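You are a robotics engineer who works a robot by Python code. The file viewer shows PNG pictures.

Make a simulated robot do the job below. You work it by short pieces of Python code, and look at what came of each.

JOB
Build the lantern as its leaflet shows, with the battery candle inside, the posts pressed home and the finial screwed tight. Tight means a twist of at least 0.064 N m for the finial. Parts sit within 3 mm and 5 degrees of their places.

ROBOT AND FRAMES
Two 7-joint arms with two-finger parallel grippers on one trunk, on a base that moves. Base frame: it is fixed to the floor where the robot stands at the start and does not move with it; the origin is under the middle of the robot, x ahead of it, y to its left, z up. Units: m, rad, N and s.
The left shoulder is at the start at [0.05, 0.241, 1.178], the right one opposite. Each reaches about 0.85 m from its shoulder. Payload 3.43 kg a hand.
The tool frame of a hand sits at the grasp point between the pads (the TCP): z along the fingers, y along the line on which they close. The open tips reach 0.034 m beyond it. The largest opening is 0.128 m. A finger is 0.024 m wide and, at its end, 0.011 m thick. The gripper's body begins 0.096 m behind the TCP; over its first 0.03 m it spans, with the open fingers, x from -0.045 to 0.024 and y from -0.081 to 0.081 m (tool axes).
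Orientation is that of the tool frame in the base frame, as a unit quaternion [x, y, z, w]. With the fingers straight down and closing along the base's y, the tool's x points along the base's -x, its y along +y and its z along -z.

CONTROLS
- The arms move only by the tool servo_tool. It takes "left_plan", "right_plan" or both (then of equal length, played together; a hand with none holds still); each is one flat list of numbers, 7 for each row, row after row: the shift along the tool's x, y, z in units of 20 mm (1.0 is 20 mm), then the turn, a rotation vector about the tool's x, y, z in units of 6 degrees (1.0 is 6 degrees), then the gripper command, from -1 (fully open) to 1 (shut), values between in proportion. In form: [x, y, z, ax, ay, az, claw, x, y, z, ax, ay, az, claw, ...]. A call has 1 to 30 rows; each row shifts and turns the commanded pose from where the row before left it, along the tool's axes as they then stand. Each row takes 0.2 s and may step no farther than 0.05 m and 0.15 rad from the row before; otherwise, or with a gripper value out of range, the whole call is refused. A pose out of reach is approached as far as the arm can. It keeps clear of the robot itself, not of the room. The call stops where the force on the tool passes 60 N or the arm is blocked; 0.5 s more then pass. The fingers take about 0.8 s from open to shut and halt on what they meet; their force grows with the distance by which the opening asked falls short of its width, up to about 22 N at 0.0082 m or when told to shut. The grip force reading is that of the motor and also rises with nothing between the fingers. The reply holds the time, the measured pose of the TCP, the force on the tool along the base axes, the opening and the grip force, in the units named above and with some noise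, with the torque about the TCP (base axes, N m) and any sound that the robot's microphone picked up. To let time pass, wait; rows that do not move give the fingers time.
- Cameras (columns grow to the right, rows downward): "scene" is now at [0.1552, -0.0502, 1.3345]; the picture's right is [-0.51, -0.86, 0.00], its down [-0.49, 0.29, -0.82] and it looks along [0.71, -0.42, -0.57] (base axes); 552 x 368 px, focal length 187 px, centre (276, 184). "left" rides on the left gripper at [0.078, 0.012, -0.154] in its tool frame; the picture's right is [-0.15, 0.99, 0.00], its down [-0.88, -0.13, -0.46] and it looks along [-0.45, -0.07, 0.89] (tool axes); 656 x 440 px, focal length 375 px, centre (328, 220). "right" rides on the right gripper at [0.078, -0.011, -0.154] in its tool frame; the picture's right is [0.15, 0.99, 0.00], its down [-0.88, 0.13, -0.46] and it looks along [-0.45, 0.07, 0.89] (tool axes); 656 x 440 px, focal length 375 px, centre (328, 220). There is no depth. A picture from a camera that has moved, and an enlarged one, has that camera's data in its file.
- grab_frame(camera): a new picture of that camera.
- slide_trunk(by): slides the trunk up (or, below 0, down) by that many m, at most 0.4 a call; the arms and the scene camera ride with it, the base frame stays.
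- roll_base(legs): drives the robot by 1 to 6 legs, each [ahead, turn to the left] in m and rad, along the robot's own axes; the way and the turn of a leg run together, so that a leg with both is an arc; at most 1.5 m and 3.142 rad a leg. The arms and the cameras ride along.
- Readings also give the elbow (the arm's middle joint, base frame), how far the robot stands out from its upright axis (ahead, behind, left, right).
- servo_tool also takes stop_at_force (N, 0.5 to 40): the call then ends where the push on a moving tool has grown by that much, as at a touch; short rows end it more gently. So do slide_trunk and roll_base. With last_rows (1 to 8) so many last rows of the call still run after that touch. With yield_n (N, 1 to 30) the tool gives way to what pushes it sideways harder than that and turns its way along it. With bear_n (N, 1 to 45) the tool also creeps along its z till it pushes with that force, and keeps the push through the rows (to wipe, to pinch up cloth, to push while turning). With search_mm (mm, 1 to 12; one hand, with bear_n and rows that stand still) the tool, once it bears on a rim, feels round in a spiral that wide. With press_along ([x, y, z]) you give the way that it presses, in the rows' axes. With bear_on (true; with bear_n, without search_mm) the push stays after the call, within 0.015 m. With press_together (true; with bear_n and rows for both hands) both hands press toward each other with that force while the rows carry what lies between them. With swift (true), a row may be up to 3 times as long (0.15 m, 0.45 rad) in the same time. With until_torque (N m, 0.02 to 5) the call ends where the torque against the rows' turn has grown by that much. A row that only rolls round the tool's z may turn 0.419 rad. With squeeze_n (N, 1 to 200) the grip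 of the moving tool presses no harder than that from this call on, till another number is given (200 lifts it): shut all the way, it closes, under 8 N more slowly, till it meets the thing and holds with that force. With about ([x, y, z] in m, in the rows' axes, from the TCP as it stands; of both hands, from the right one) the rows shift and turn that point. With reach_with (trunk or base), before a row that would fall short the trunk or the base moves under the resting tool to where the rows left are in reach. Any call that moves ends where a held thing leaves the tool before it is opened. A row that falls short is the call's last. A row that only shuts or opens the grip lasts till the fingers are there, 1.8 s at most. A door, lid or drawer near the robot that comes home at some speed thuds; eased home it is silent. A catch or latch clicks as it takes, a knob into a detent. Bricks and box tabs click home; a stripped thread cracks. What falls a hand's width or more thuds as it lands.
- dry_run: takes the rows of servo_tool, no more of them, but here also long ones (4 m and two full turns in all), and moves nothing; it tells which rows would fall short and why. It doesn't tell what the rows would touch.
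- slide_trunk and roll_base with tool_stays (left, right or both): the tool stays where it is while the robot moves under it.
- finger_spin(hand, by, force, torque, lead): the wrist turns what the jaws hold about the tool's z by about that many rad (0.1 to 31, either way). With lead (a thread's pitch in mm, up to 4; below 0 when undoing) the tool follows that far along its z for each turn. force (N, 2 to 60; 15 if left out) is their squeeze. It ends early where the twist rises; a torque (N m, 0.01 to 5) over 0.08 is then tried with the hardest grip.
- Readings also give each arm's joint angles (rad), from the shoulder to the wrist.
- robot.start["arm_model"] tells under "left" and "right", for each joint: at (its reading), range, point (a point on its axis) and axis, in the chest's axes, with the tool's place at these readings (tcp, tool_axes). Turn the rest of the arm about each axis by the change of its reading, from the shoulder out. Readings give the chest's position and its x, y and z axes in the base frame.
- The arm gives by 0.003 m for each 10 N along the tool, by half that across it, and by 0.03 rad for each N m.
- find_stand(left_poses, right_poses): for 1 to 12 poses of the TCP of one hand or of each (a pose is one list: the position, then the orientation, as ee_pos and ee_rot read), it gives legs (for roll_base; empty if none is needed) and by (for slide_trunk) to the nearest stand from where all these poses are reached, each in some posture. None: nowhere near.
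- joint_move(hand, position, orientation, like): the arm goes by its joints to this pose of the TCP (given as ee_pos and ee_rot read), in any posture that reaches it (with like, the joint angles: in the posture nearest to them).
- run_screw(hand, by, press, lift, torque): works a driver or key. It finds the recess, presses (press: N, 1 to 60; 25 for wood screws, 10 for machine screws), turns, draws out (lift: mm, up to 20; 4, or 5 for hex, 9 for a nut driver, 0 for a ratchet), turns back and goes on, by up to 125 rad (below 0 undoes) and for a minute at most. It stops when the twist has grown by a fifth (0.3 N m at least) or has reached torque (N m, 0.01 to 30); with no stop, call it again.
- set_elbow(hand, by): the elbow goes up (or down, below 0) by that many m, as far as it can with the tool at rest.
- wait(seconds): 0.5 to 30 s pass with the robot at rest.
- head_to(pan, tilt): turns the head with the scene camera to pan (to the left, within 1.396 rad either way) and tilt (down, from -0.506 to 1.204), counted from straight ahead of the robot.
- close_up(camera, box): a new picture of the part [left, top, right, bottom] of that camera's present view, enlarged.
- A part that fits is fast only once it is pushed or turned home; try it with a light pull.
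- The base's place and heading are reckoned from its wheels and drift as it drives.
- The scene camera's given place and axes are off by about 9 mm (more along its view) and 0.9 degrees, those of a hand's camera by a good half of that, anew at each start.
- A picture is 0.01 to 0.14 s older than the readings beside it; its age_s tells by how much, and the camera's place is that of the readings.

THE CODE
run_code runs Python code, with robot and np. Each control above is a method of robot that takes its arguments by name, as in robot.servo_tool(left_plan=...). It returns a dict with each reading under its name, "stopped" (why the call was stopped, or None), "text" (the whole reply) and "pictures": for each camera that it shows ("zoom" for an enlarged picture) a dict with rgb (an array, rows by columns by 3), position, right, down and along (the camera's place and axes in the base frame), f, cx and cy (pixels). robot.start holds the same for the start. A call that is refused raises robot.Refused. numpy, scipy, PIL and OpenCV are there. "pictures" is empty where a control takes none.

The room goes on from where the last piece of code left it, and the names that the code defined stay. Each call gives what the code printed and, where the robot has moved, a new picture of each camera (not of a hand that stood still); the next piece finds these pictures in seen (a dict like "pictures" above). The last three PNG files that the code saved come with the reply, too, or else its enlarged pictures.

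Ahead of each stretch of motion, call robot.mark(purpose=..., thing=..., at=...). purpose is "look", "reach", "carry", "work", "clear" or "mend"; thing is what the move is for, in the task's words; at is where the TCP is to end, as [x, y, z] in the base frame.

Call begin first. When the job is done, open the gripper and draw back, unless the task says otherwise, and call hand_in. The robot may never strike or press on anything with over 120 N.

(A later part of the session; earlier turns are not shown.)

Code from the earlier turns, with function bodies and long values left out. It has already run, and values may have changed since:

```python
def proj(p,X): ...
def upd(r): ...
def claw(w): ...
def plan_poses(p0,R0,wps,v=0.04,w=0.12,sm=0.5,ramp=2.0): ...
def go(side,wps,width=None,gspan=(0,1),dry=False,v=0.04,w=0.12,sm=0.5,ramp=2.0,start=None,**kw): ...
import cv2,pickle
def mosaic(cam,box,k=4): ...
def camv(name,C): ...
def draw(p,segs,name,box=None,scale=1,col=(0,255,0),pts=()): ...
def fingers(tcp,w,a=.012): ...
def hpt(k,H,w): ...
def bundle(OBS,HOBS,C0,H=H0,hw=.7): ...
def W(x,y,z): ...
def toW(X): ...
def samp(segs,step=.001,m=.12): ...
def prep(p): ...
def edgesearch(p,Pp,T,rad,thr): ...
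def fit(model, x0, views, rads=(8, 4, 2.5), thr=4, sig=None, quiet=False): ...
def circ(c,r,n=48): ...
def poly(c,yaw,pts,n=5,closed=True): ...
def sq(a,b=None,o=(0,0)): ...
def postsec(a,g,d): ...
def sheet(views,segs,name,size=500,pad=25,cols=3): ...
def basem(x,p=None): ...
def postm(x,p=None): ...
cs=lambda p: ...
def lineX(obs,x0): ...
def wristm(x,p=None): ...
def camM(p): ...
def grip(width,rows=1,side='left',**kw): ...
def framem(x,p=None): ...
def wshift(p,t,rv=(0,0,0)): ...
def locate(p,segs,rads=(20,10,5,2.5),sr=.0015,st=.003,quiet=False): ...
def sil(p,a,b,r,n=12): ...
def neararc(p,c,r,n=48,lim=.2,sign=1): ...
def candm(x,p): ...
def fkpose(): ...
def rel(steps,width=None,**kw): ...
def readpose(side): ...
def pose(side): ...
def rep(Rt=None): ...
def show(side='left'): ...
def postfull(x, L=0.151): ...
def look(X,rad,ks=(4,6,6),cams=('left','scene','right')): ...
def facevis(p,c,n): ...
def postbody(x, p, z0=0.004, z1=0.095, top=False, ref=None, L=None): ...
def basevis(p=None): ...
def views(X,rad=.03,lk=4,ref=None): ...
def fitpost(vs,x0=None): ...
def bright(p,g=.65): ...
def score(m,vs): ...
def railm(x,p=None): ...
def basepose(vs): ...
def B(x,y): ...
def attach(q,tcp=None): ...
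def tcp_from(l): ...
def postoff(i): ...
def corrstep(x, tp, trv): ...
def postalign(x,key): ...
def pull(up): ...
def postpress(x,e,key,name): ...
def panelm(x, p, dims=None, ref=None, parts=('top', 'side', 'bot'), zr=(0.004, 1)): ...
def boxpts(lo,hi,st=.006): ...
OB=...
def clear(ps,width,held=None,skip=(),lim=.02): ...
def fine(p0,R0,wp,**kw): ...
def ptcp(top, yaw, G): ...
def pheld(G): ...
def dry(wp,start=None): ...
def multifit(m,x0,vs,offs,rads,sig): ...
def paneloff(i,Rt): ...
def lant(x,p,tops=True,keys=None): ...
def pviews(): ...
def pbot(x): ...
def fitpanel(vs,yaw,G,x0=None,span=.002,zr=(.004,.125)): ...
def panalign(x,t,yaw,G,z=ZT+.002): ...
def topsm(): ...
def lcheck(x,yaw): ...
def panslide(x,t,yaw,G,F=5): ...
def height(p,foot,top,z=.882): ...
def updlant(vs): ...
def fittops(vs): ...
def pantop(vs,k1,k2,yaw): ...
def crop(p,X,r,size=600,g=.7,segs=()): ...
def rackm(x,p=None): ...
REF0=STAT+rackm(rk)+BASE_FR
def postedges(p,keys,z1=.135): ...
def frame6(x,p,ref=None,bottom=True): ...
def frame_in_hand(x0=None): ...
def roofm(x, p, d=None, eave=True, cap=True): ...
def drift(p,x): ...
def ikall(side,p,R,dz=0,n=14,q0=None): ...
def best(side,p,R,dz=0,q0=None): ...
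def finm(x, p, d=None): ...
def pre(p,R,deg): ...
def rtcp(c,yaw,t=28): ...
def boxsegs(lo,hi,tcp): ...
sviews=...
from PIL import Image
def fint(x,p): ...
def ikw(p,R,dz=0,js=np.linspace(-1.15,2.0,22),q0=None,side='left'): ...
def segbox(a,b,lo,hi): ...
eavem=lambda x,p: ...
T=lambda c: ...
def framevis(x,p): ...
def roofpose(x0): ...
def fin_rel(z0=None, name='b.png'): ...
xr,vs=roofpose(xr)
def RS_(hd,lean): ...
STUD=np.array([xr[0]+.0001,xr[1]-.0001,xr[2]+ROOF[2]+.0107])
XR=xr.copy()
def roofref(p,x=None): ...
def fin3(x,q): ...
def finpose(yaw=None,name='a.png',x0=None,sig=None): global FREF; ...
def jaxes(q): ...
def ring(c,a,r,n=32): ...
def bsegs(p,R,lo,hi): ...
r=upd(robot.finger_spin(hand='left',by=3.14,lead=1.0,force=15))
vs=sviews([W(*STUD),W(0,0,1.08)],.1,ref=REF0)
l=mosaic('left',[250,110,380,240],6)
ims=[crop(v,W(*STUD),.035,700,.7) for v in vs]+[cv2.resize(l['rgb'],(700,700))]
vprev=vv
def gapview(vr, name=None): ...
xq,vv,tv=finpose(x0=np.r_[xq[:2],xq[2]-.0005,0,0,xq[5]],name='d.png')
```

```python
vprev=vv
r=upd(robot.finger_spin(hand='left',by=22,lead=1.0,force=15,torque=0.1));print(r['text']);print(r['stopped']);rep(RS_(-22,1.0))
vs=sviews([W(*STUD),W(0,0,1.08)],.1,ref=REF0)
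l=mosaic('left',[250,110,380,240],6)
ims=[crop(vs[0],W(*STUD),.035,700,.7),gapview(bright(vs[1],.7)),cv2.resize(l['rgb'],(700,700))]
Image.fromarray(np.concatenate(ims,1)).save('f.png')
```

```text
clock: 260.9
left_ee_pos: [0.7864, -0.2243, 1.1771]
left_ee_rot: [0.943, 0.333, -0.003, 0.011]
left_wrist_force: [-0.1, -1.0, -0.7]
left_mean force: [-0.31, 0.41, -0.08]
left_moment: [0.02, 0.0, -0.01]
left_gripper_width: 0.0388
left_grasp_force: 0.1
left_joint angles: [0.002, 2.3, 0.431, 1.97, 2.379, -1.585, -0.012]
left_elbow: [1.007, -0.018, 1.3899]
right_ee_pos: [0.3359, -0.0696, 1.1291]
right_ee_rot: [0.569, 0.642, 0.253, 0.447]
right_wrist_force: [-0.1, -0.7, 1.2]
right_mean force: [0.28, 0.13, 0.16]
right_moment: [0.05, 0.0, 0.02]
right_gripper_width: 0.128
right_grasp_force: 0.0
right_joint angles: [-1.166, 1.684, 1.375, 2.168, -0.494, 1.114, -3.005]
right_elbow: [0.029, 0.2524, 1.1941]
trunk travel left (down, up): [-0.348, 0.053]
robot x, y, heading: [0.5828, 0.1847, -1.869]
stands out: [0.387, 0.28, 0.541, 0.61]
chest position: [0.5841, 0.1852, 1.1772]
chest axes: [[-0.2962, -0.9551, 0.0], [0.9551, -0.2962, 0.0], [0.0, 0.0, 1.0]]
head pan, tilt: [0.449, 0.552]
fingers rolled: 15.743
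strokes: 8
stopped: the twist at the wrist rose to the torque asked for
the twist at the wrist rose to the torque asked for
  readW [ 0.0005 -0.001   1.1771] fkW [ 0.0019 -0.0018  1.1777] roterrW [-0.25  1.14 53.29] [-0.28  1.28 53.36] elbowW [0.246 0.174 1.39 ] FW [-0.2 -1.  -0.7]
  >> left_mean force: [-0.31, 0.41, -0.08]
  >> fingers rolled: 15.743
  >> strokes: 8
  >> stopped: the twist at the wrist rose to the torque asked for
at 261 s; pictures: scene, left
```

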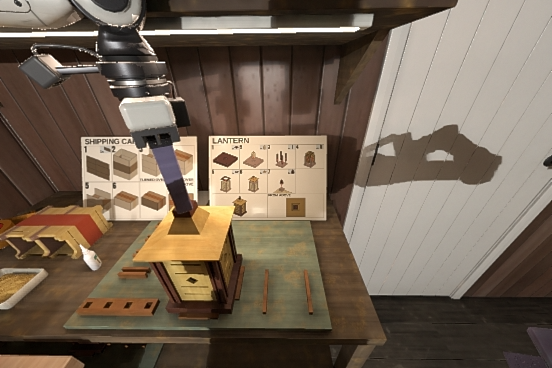

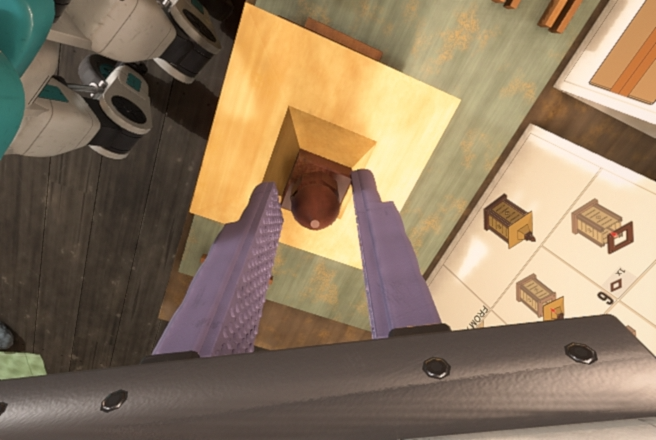

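```python
cands=[]
xq,vv,tv=finpose(x0=np.r_[xq[:2],xq[2]-.0024,0,0,np.radians(31.3+22.5-45)],name='d.png',sig=[.01]*3+[.01,.01,.3])
z=robot.close_up(camera='scene',box=[0,0,184,123])['pictures']['zoom']
zr=robot.close_up(camera='right',box=[490,170,656,281])['pictures']['zoom']
Image.fromarray(np.concatenate([gapview(vv[1]),cv2.resize(z['rgb'],(1050,700))],1)).save('e.png')
Image.fromarray(zr['rgb']).save('g.png')
```

```text
locate scene dW mm [-1.48  0.83 -1.61] rot deg [-0.16 -0.16  0.06] n 457 med 0.38
locate right dW mm [ 0.49 -0.55 -0.8 ] rot deg [-0.02 -0.03  0.03] n 420 med 0.43
locate left dW mm [-1.33  2.05 -1.17] rot deg [-0.06  0.   -1.02] n 98 med 0.08
tcp vision [0.     0.0014 1.1765] fk [ 0.0019 -0.0018  1.1777] lean XY [0.21 1.45] [0.18 1.39] foot by hand [ 0.7913 -0.0233 -6.8539]
finial foot - stud tip [ -0.12   0.11 -10.04] rot [ 0.23 -0.63  7.48] 0.41 hand heading 30.3
at 261 s; pictures: d.png, e.png, g.png
```

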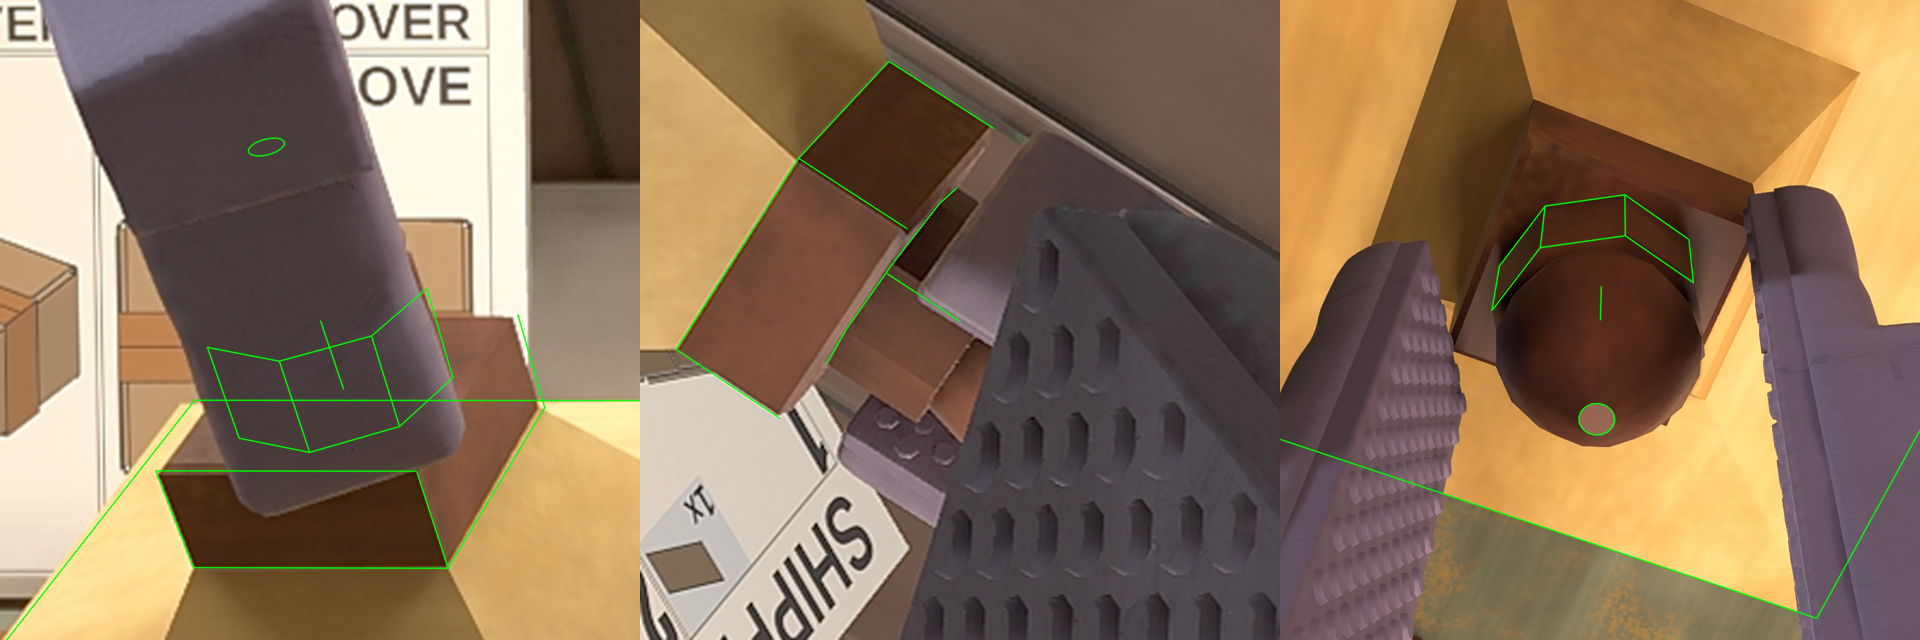

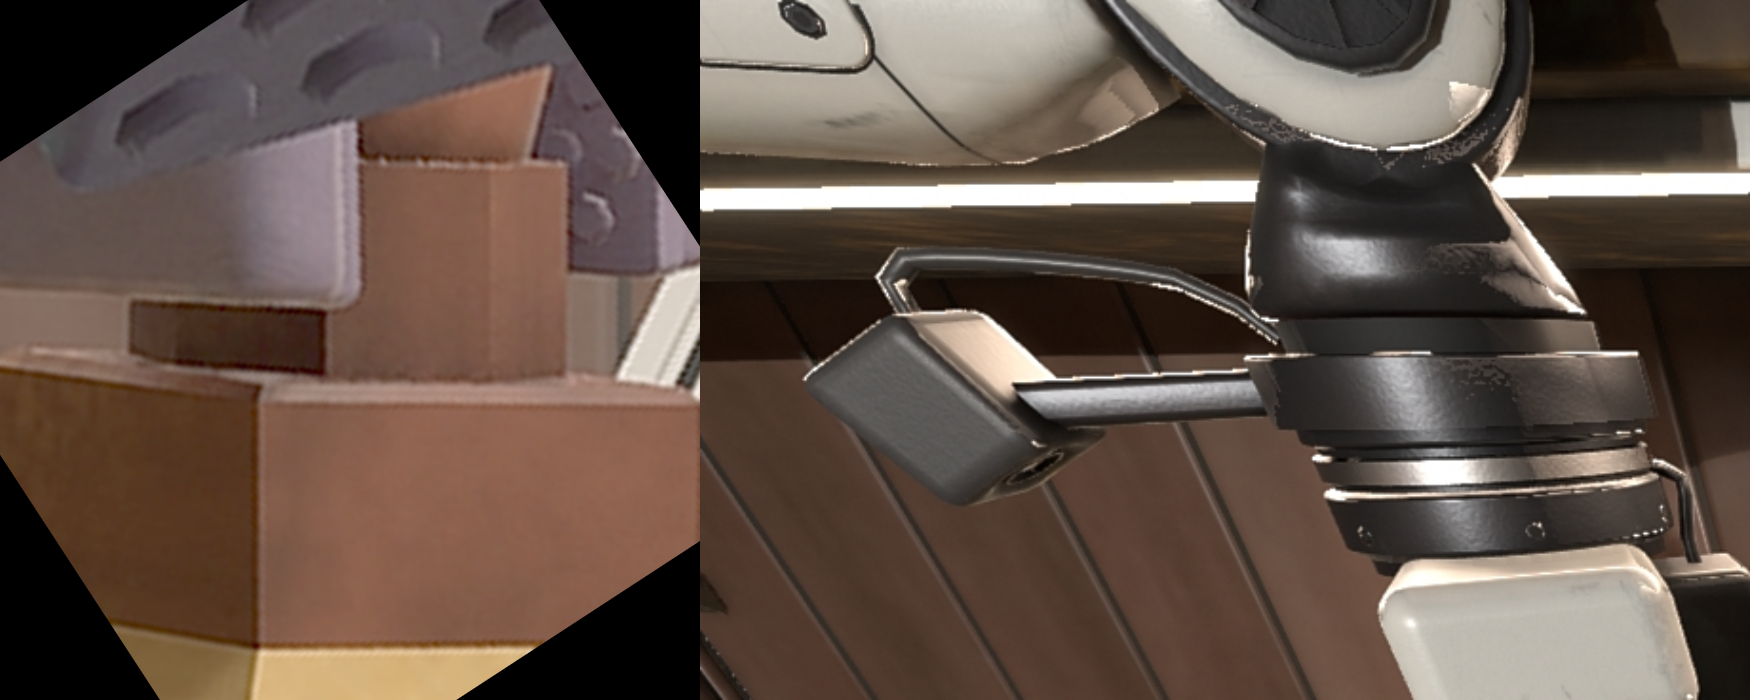

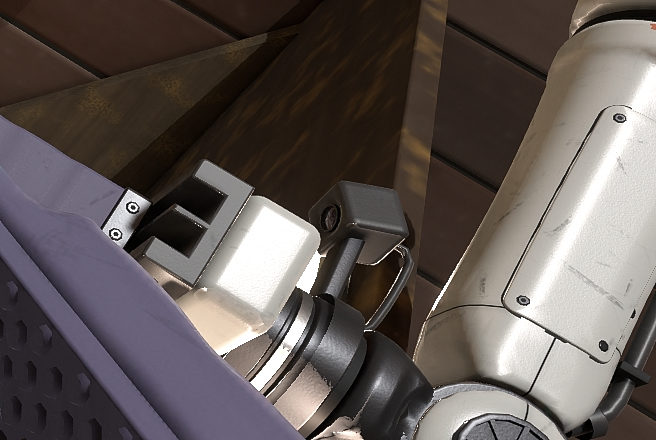

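```python
l=attach(mosaic('left',[150,0,600,360],4))
ll=locate(l,REF0,rads=(24,12,6,3),sr=.01,st=.004,quiet=False)
vs=sviews([W(*STUD),W(0,0,1.08)],.1,ref=REF0,quiet=False)
vb=[bright(v,.8) for v in vs]
mm=lambda x,p:roofref(p,x)
for y0 in (-1.5,-.3,.7):
    x,sc=multifit(mm,np.r_[XR[:5],np.radians(y0)],vb+[ll],[np.zeros(3)],(20,10,5,2.5),[.01]*3+[.01,.01,.1]);print('roof',(x[:3]*1e3).round(2),np.degrees(x[3:]).round(2),round(sc,2))
x1=fit(mm,x,[ll],rads=(10,5,2.5),sig=[.01]*3+[.001,.001,.1]);print('left only',(x1[:3]*1e3).round(2),np.degrees(x1[3:]).round(2))
sheet(vb+[ll],lambda p:[s[:2] for s in mm(x,p)+REF0],'h.png',size=660)
print(robot.grab_frame(camera='left').keys())
```

```text
locate left dW mm [ 33.93 130.16 -58.57] rot deg [-19.45   4.43  -0.77] n 74 med 0.12
locate scene dW mm [ 0.18  0.71 -0.78] rot deg [-0.03  0.02 -0.  ] n 319 med 0.22
locate right dW mm [ 0.38  1.   -0.62] rot deg [ 0.01 -0.15 -0.07] n 323 med 0.44
roof [   0.54   -0.52 1077.62] [0.04 0.05 0.48] 0.57
roof [   0.56   -0.51 1077.63] [0.03 0.03 0.51] 0.57
roof [   0.58   -0.5  1077.64] [0.04 0.   0.52] 0.56
fit [(45, 120, 0.11)]
left only [   0.74    1.71 1081.99] [ 0.04  3.22 -0.15]
dict_keys(['stopped', 'text', 'taken', 'pictures'])
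at 261 s; pictures: h.png
```

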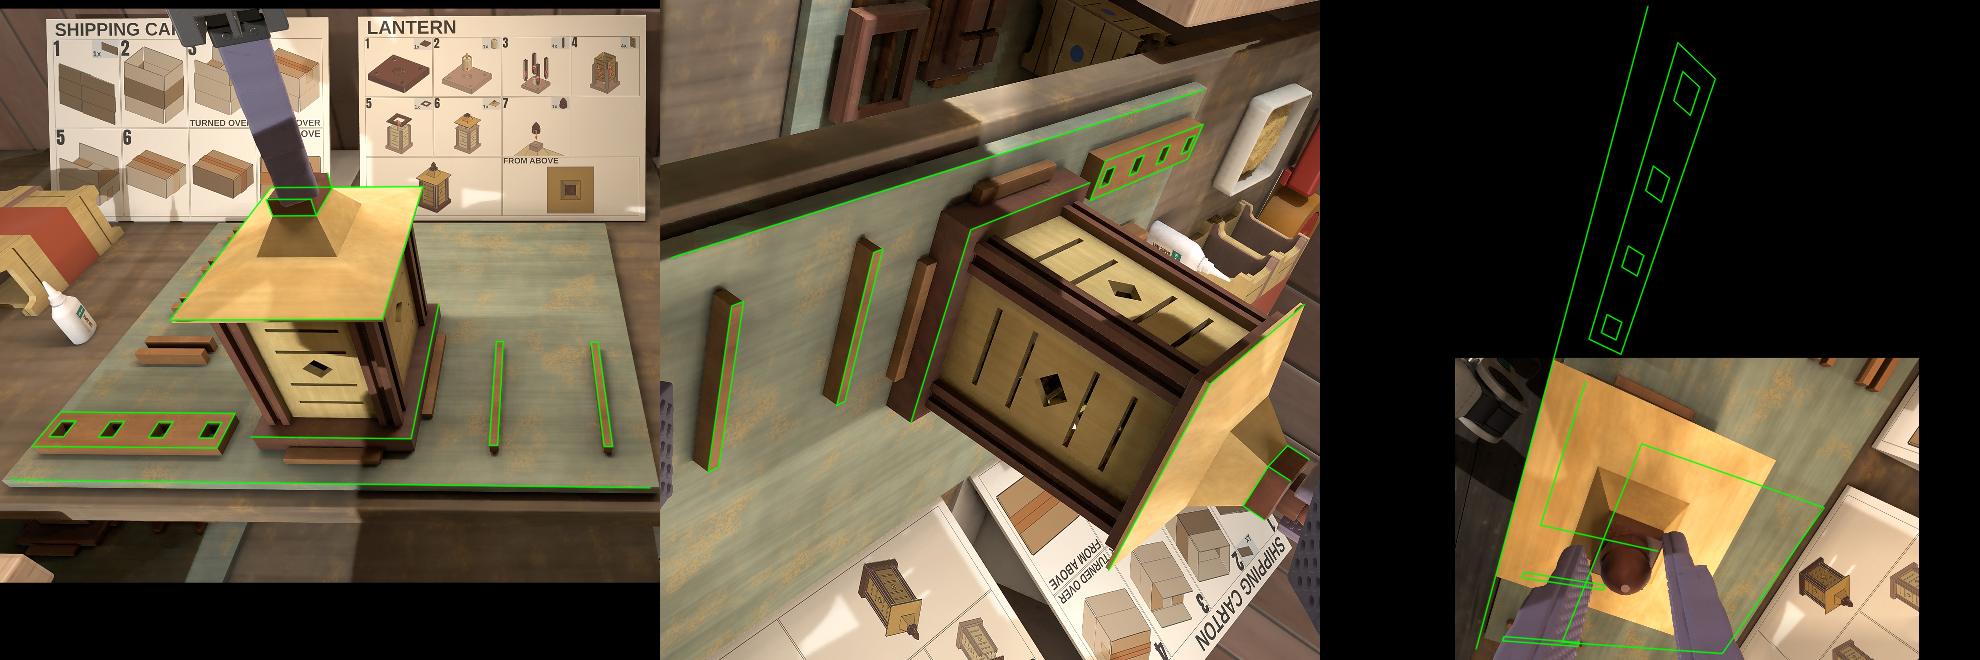

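```python
robot.mark(purpose='work',thing='finial',at=[float(x) for x in pose('left')[0]])
r=grip(0,squeeze_n=200);print(r['left_moment'])
r=upd(robot.servo_tool(left_plan=[0,0,0,0,0,.5/6,1.0]*24,until_torque=0.09));show();print(r['text'])
```

```text
t 261.9 stop None | F [-0.3, 0.7, 0.4] M [-0.04, -0.02, 0.02] w 0.0245 gf 21.9 q [0.002, 2.3, 0.431, 1.97, 2.379, -1.585, -0.012] chest [0.5841, 0.1852, 1.1772]
[-0.04, -0.02, 0.02]
t 263.8 stop stopped in row 6 (left hand): the torque grew by the amount asked; the commanded pose is now the measured one | F [0.3, 0.8, 0.0] M [0.0, 0.0, -0.06] w 0.0245 gf 22.0 q [-0.002, 2.293, 0.44, 1.97, 2.375, -1.59, -0.042] chest [0.5841, 0.1852, 1.1772]
clock: 263.8
left_ee_pos: [0.7863, -0.2241, 1.1772]
left_ee_rot: [0.949, 0.317, -0.003, 0.011]
left_wrist_force: [0.3, 0.8, 0.0]
left_moment: [0.0, 0.0, -0.06]
left_gripper_width: 0.0245
left_grasp_force: 22.0
left_joint angles: [-0.002, 2.293, 0.44, 1.97, 2.375, -1.59, -0.042]
left_elbow: [1.0064, -0.0155, 1.3845]
right_ee_pos: [0.3359, -0.0695, 1.1291]
right_ee_rot: [0.569, 0.642, 0.253, 0.447]
right_wrist_force: [-0.4, 0.6, 0.8]
right_moment: [-0.02, 0.01, -0.04]
right_gripper_width: 0.128
right_grasp_force: 0.1
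right_joint angles: [-1.166, 1.684, 1.375, 2.168, -0.494, 1.114, -3.005]
right_elbow: [0.029, 0.2524, 1.1941]
left joints allow a turn about the tool's z of: [3.142, -3.142]
trunk travel left (down, up): [-0.348, 0.053]
robot x, y, heading: [0.5828, 0.1847, -1.869]
stands out: [0.387, 0.28, 0.543, 0.61]
chest position: [0.5841, 0.1852, 1.1772]
chest axes: [[-0.2962, -0.9551, 0.0], [0.9551, -0.2962, 0.0], [0.0, 0.0, 1.0]]
head pan, tilt: [0.449, 0.552]
stopped in row 6 (left hand): the torque grew by the amount asked; the commanded pose is now the measured one
at 264 s; pictures: scene, left
```

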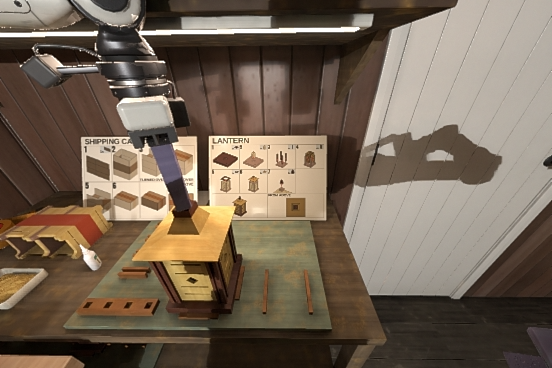

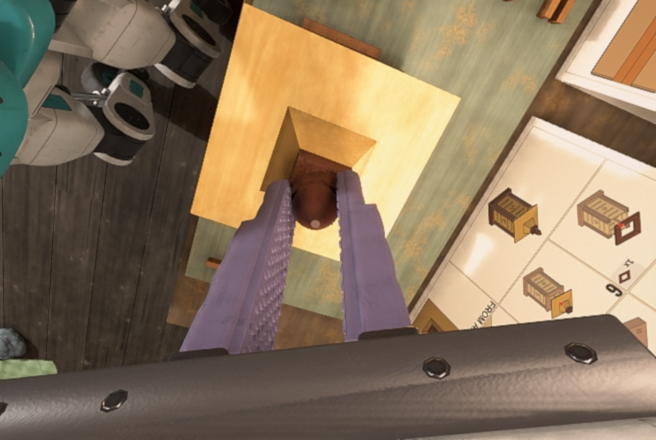

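```python
Ms=[]
for i in range(4):
    r=upd(robot.wait(seconds=.5));Ms.append(r['left_moment'])
print(Ms,np.mean(Ms,0),r['left_mean force'])
vA=vv;xA=xq.copy()
xq,vv,tv=finpose(x0=xA,name='d.png',sig=[.01]*3+[.01,.01,.3])
for v in (vA[2],vv[2]):
    x=fit(fin3,np.r_[xA[:3],0,0,xA[5]],[bright(v,.6)],rads=(8,4,2.5),sig=[.01,.01,.001,.002,.002,.3]);print(np.degrees(x[3:]))
vs=sviews([W(*STUD),W(0,0,1.08)],.1,ref=REF0);vb=[bright(v,.8) for v in vs]
x,sc=multifit(mm,XR,vb,[np.zeros(3)],(20,10,5,2.5),[.01]*3+[.01,.01,.1]);print('roof',(x[:3]*1e3).round(2),np.degrees(x[3:]).round(2),round(sc,2))
```

```text
[[0.01, -0.01, -0.03], [-0.02, 0.02, -0.04], [0.02, 0.02, -0.09], [0.03, -0.01, -0.04]] [ 0.01   0.005 -0.05 ] [0.07, -0.08, -0.41]
locate scene dW mm [-3.1   0.84 -2.1 ] rot deg [-0.2  -0.3   0.14] n 467 med 0.41
locate right dW mm [ 0.37 -0.67 -0.52] rot deg [ 0.01 -0.02  0.03] n 422 med 0.45
locate left dW mm [-1.89  3.83 -1.34] rot deg [-0.05 -0.02  0.36] n 105 med 0.09
tcp vision [-0.      0.0015  1.1766] fk [ 0.0016 -0.0017  1.1779] lean XY [0.23 1.46] [0.25 1.4 ] foot by hand [ 0.6956  0.078  -6.8115]
finial foot - stud tip [ -0.54  -0.02 -11.3 ] rot [ 0.34 -0.96  7.3 ] 0.37 hand heading 29.8
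fit [(49, 59, 0.36)]
[-0.0066  0.0002  7.6992]
fit [(46, 59, 0.33)]
[-0.1811  0.3523  6.8463]
roof [   0.68   -0.44 1077.52] [ 0.08  0.06 -0.82] 0.82
at 266 s; pictures: scene, d.png
```

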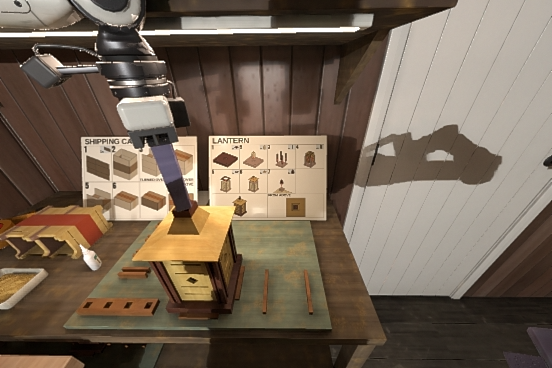

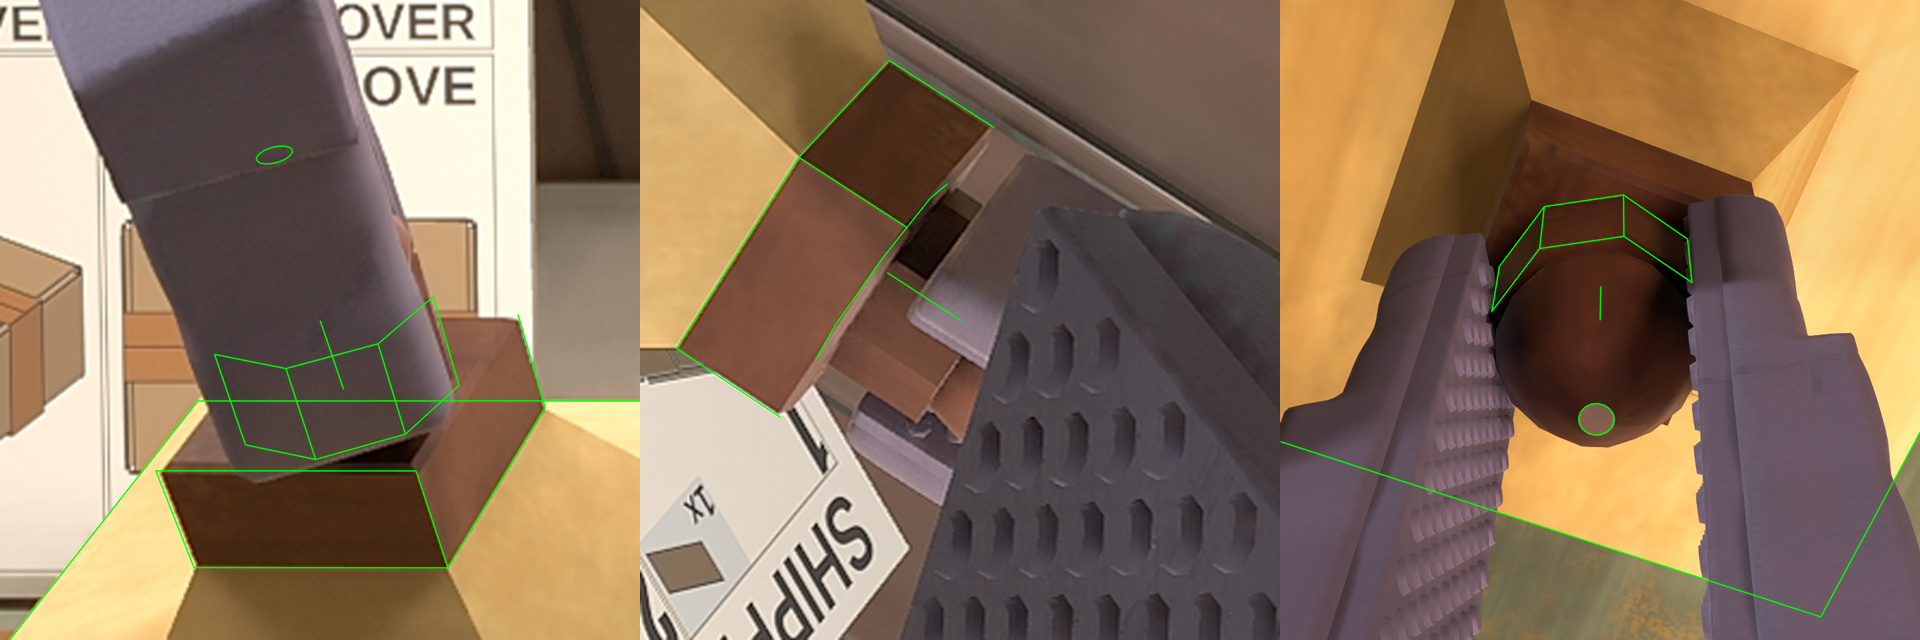

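```python
r=upd(robot.servo_tool(left_plan=[0,0,0,0,0,.5/6,1.0]*3));show()
Ms=[r['left_moment']]
for i in range(3):
    r=upd(robot.wait(seconds=.5));Ms.append(r['left_moment'])
print(Ms,np.mean(Ms,0),r['left_mean force'])
vB=vv
xq,vv,tv=finpose(x0=xA,name='d.png',sig=[.01,.01,.0002,.01,.01,.3])
vs=sviews([W(*STUD),W(0,0,1.08)],.1,ref=REF0);vb=[bright(v,.8) for v in vs]
x,sc=multifit(mm,np.r_[XR[:5],np.radians(-1)],vb,[np.zeros(3)],(20,10,5,2.5),[.01]*3+[.01,.01,.1]);print('roof',(x[:3]*1e3).round(2),np.degrees(x[3:]).round(2),round(sc,2))
```

```text
t 266.7 stop None | F [-0.6, -0.2, 1.0] M [-0.02, 0.0, 0.12] w 0.0245 gf 21.9 q [-0.003, 2.29, 0.443, 1.97, 2.372, -1.593, -0.059] chest [0.5841, 0.1852, 1.1772]
[[-0.02, 0.0, 0.12], [0.0, 0.0, 0.1], [-0.03, -0.01, 0.08], [0.0, -0.01, 0.1]] [-0.0125 -0.005   0.1   ] [0.3, 0.15, 0.09]
locate scene dW mm [-2.59  0.26 -1.68] rot deg [-0.11 -0.25  0.12] n 463 med 0.49
locate right dW mm [ 0.3  -0.91 -0.3 ] rot deg [ 0.05 -0.02  0.04] n 422 med 0.54
locate left dW mm [-1.84  4.4  -1.44] rot deg [-0.01  0.08  0.84] n 102 med 0.08
tcp vision [-0.      0.0015  1.1766] fk [ 0.0017 -0.0018  1.1779] lean XY [0.26 1.44] [0.2  1.43] foot by hand [ 0.6916  0.0622 -6.8061]
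finial foot - stud tip [ -0.51  -0.03 -11.22] rot [ 0.27 -1.02  6.52] 0.38 hand heading 28.9
roof [   0.65   -0.41 1077.54] [ 0.09  0.05 -1.24] 0.82
at 268 s; pictures: scene, d.png
```

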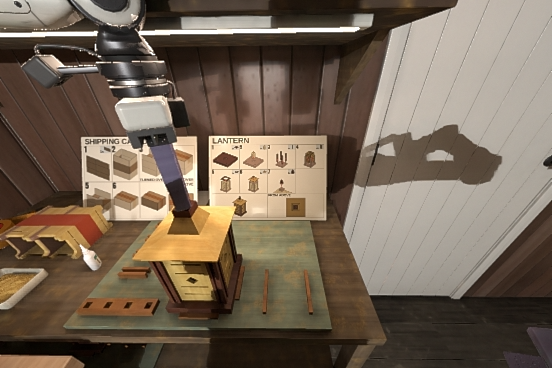

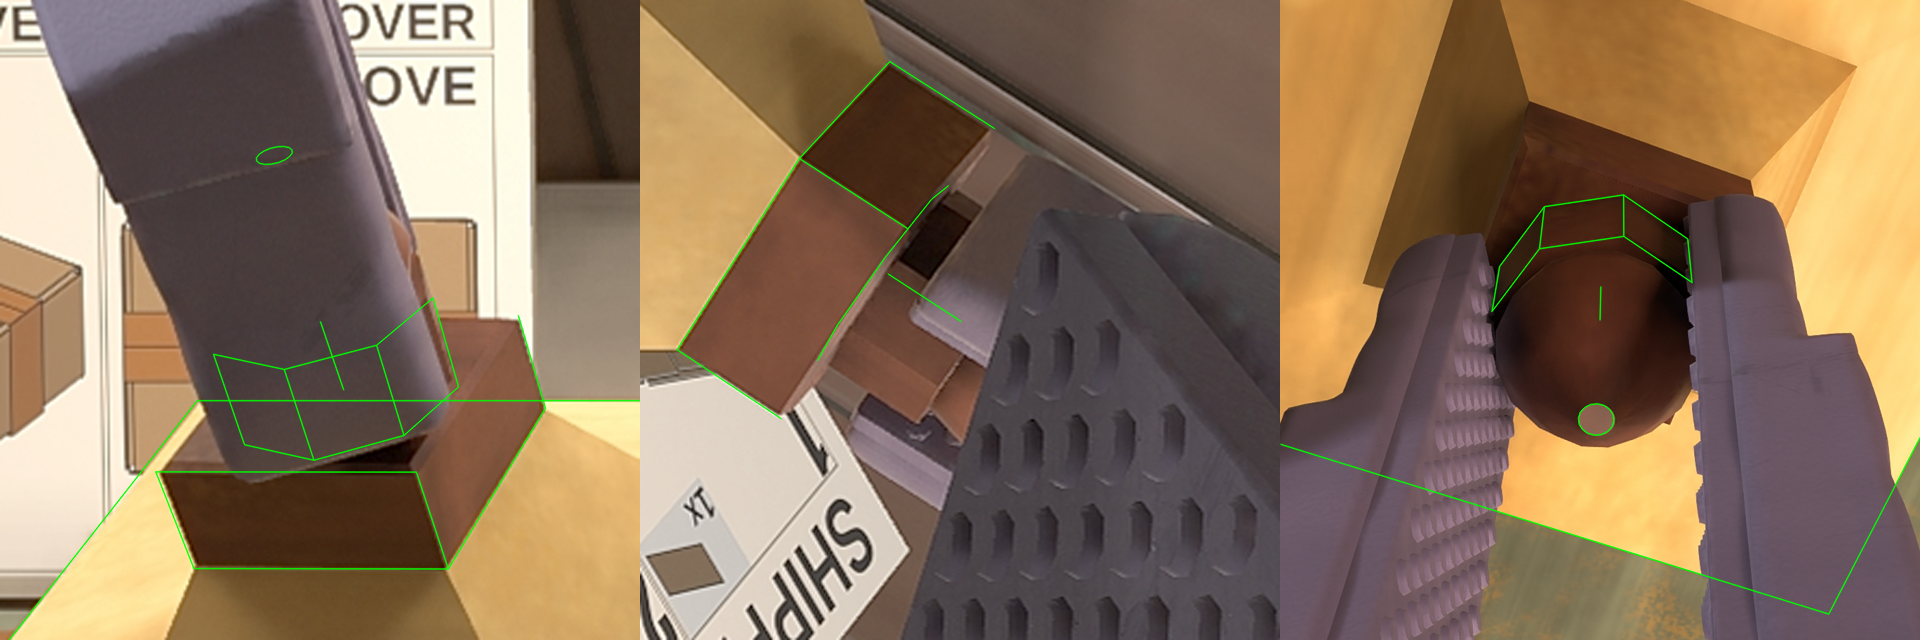

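```python
p,R=pose('left');u=R.apply([1,0,0]);u[2]=0;u/=np.linalg.norm(u)
wp3=[(p+.05*u+[0,0,.012],R),(p+.19*u+[0,0,.02],R)]
OB['finial']=([-.0135,-.0135,1.136],[.0135,.0135,1.173])
print(toW(wp3[-1][0]));clear(fine(p,R,wp3),.055)
if dry(plan_poses(p,R,wp3,.035)):
    robot.mark(purpose='clear',thing='finial',at=[float(x) for x in wp3[-1][0]])
    grip(.055)
    r=go('left',wp3,v=.035,width=.08);rep(R)
    vs=sviews([W(*STUD),W(0,0,1.08),W(0,0,1.17)],.1,ref=REF0,quiet=False);vb=[bright(v,.8) for v in vs]
    xrF,sc=multifit(mm,np.r_[XR[:5],np.radians(-1)],vb,[np.zeros(3)],(20,10,5,2.5),[.01]*3+[.01,.01,.1]);print('roof',(xrF[:3]*1e3).round(2),np.degrees(xrF[3:]).round(2),round(sc,2))
    FREF=np.r_[xrF[0],xrF[1],1.1362,0,0,np.radians(5.6)]
    xF=fit(fin3,FREF,vb,rads=(5,2.5),sig=[.01]*3+[.01,.01,.1]);print('finial',(xF[:3]*1e3).round(2),np.degrees(xF[3:]).round(2))
    Image.fromarray(np.concatenate([crop(v,W(0,0,1.04),.17,900,1) for v in vb],1)).save('final.png')
```

```text
[0.1694 0.0876 1.1979]
  clear: [(('fing', 'finial'), np.float64(6.2), 1), (('wrist', 'shelf'), np.float64(6.6), 0), (('fing', 'cap'), np.float64(8.4), 0), (('fing', 'stud'), np.float64(19.0), 0)]
  dry: every row is in reach
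t 268.9 stop None | F [-0.3, 0.2, -1.2] M [0.0, 0.01, 0.02] w 0.0554 gf 0.1 q [-0.003, 2.29, 0.445, 1.97, 2.372, -1.593, -0.061] chest [0.5841, 0.1852, 1.1772]
t 270.9 stop None | F [-0.7, 1.0, 0.5] M [0.01, 0.01, -0.02] w 0.0801 gf 0.1 q [0.922, 2.29, -0.284, 2.089, 2.344, -1.911, -0.428] chest [0.5841, 0.1852, 1.177]
  readW [0.1685 0.089  1.1967] fkW [0.1696 0.0875 1.1974] roterrW [-0.14  0.1  -0.28] [-0.13  0.08 -0.28] elbowW [0.33  0.319 1.313] FW [-0.6  1.1  0.5]
locate scene dW mm [ 0.14  0.7  -0.74] rot deg [-0.02  0.02 -0.  ] n 321 med 0.19
locate right dW mm [ 0.22  0.98 -0.31] rot deg [ 0.02 -0.15 -0.06] n 324 med 0.38
roof [   0.54   -0.37 1077.6 ] [ 0.12  0.1  -1.15] 0.81
fit [(71, 72, 0.24), (20, 20, 0.24)]
finial [   0.36   -0.03 1136.33] [0.73 0.06 5.77]
at 271 s; pictures: scene, left, final.png
```

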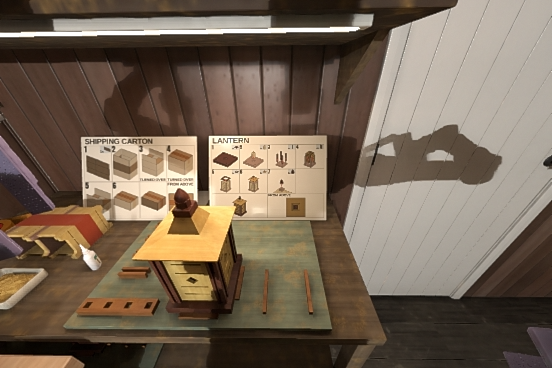

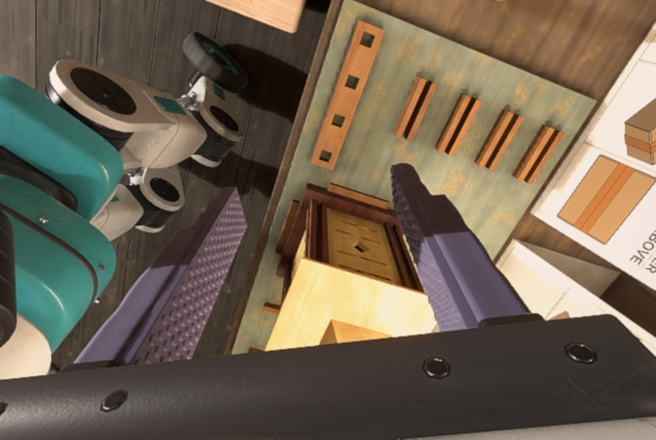

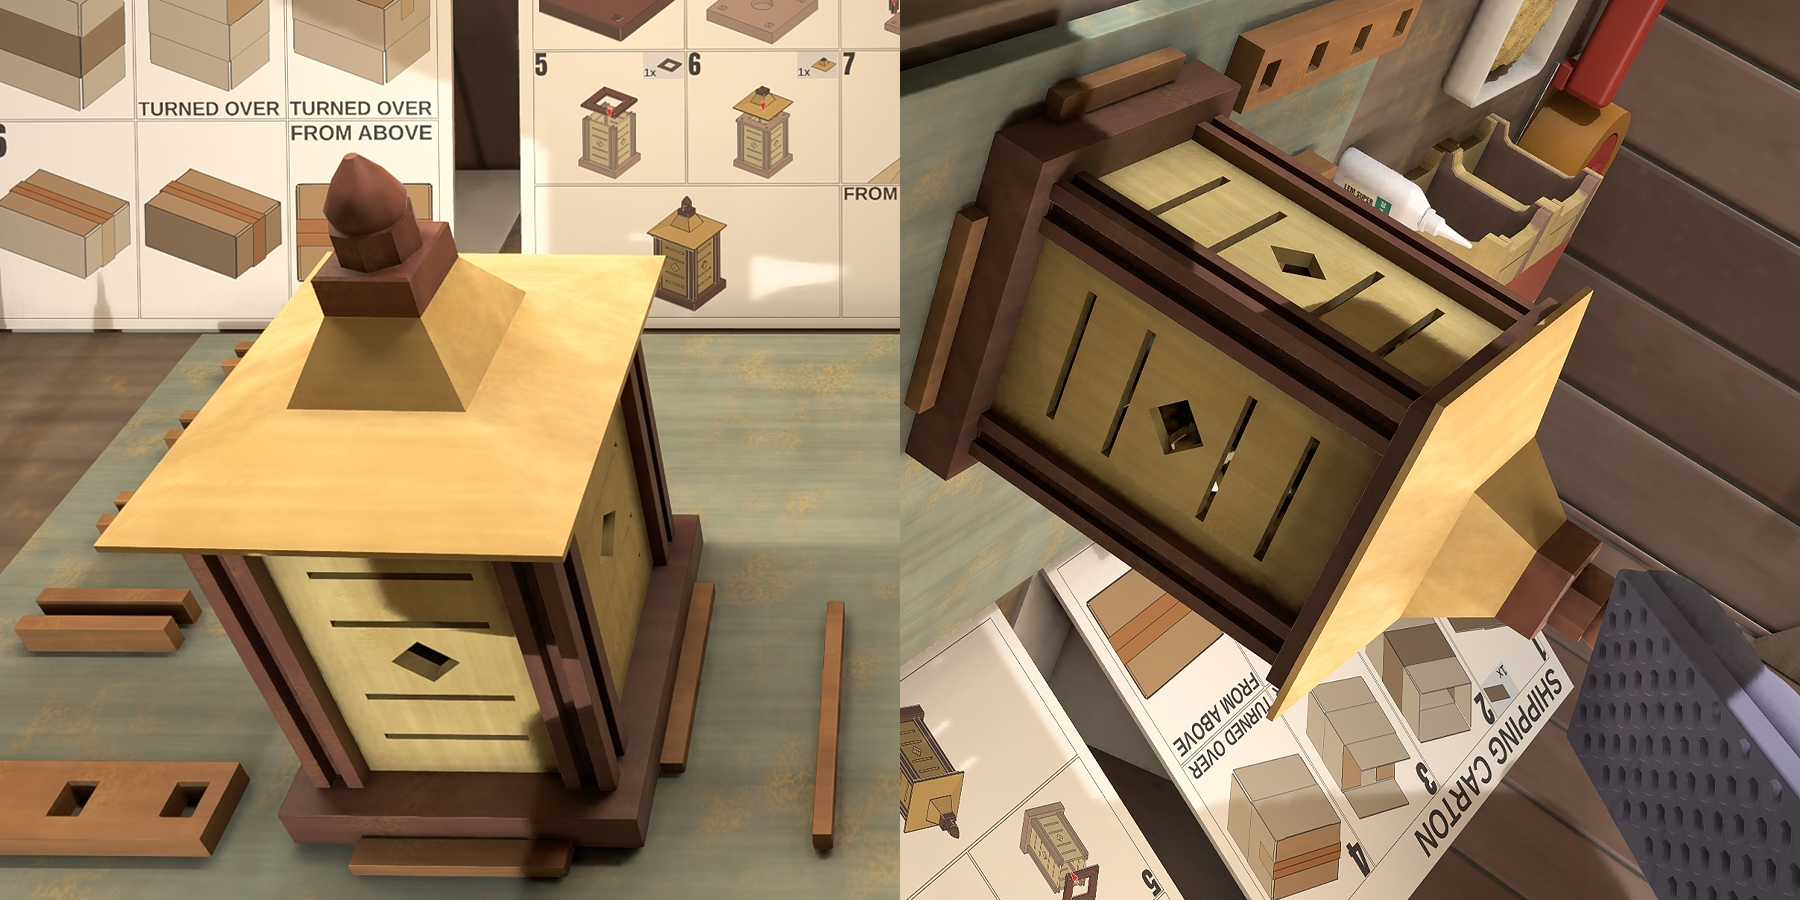

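Request:
hand_in()

```text
Handed in.
```

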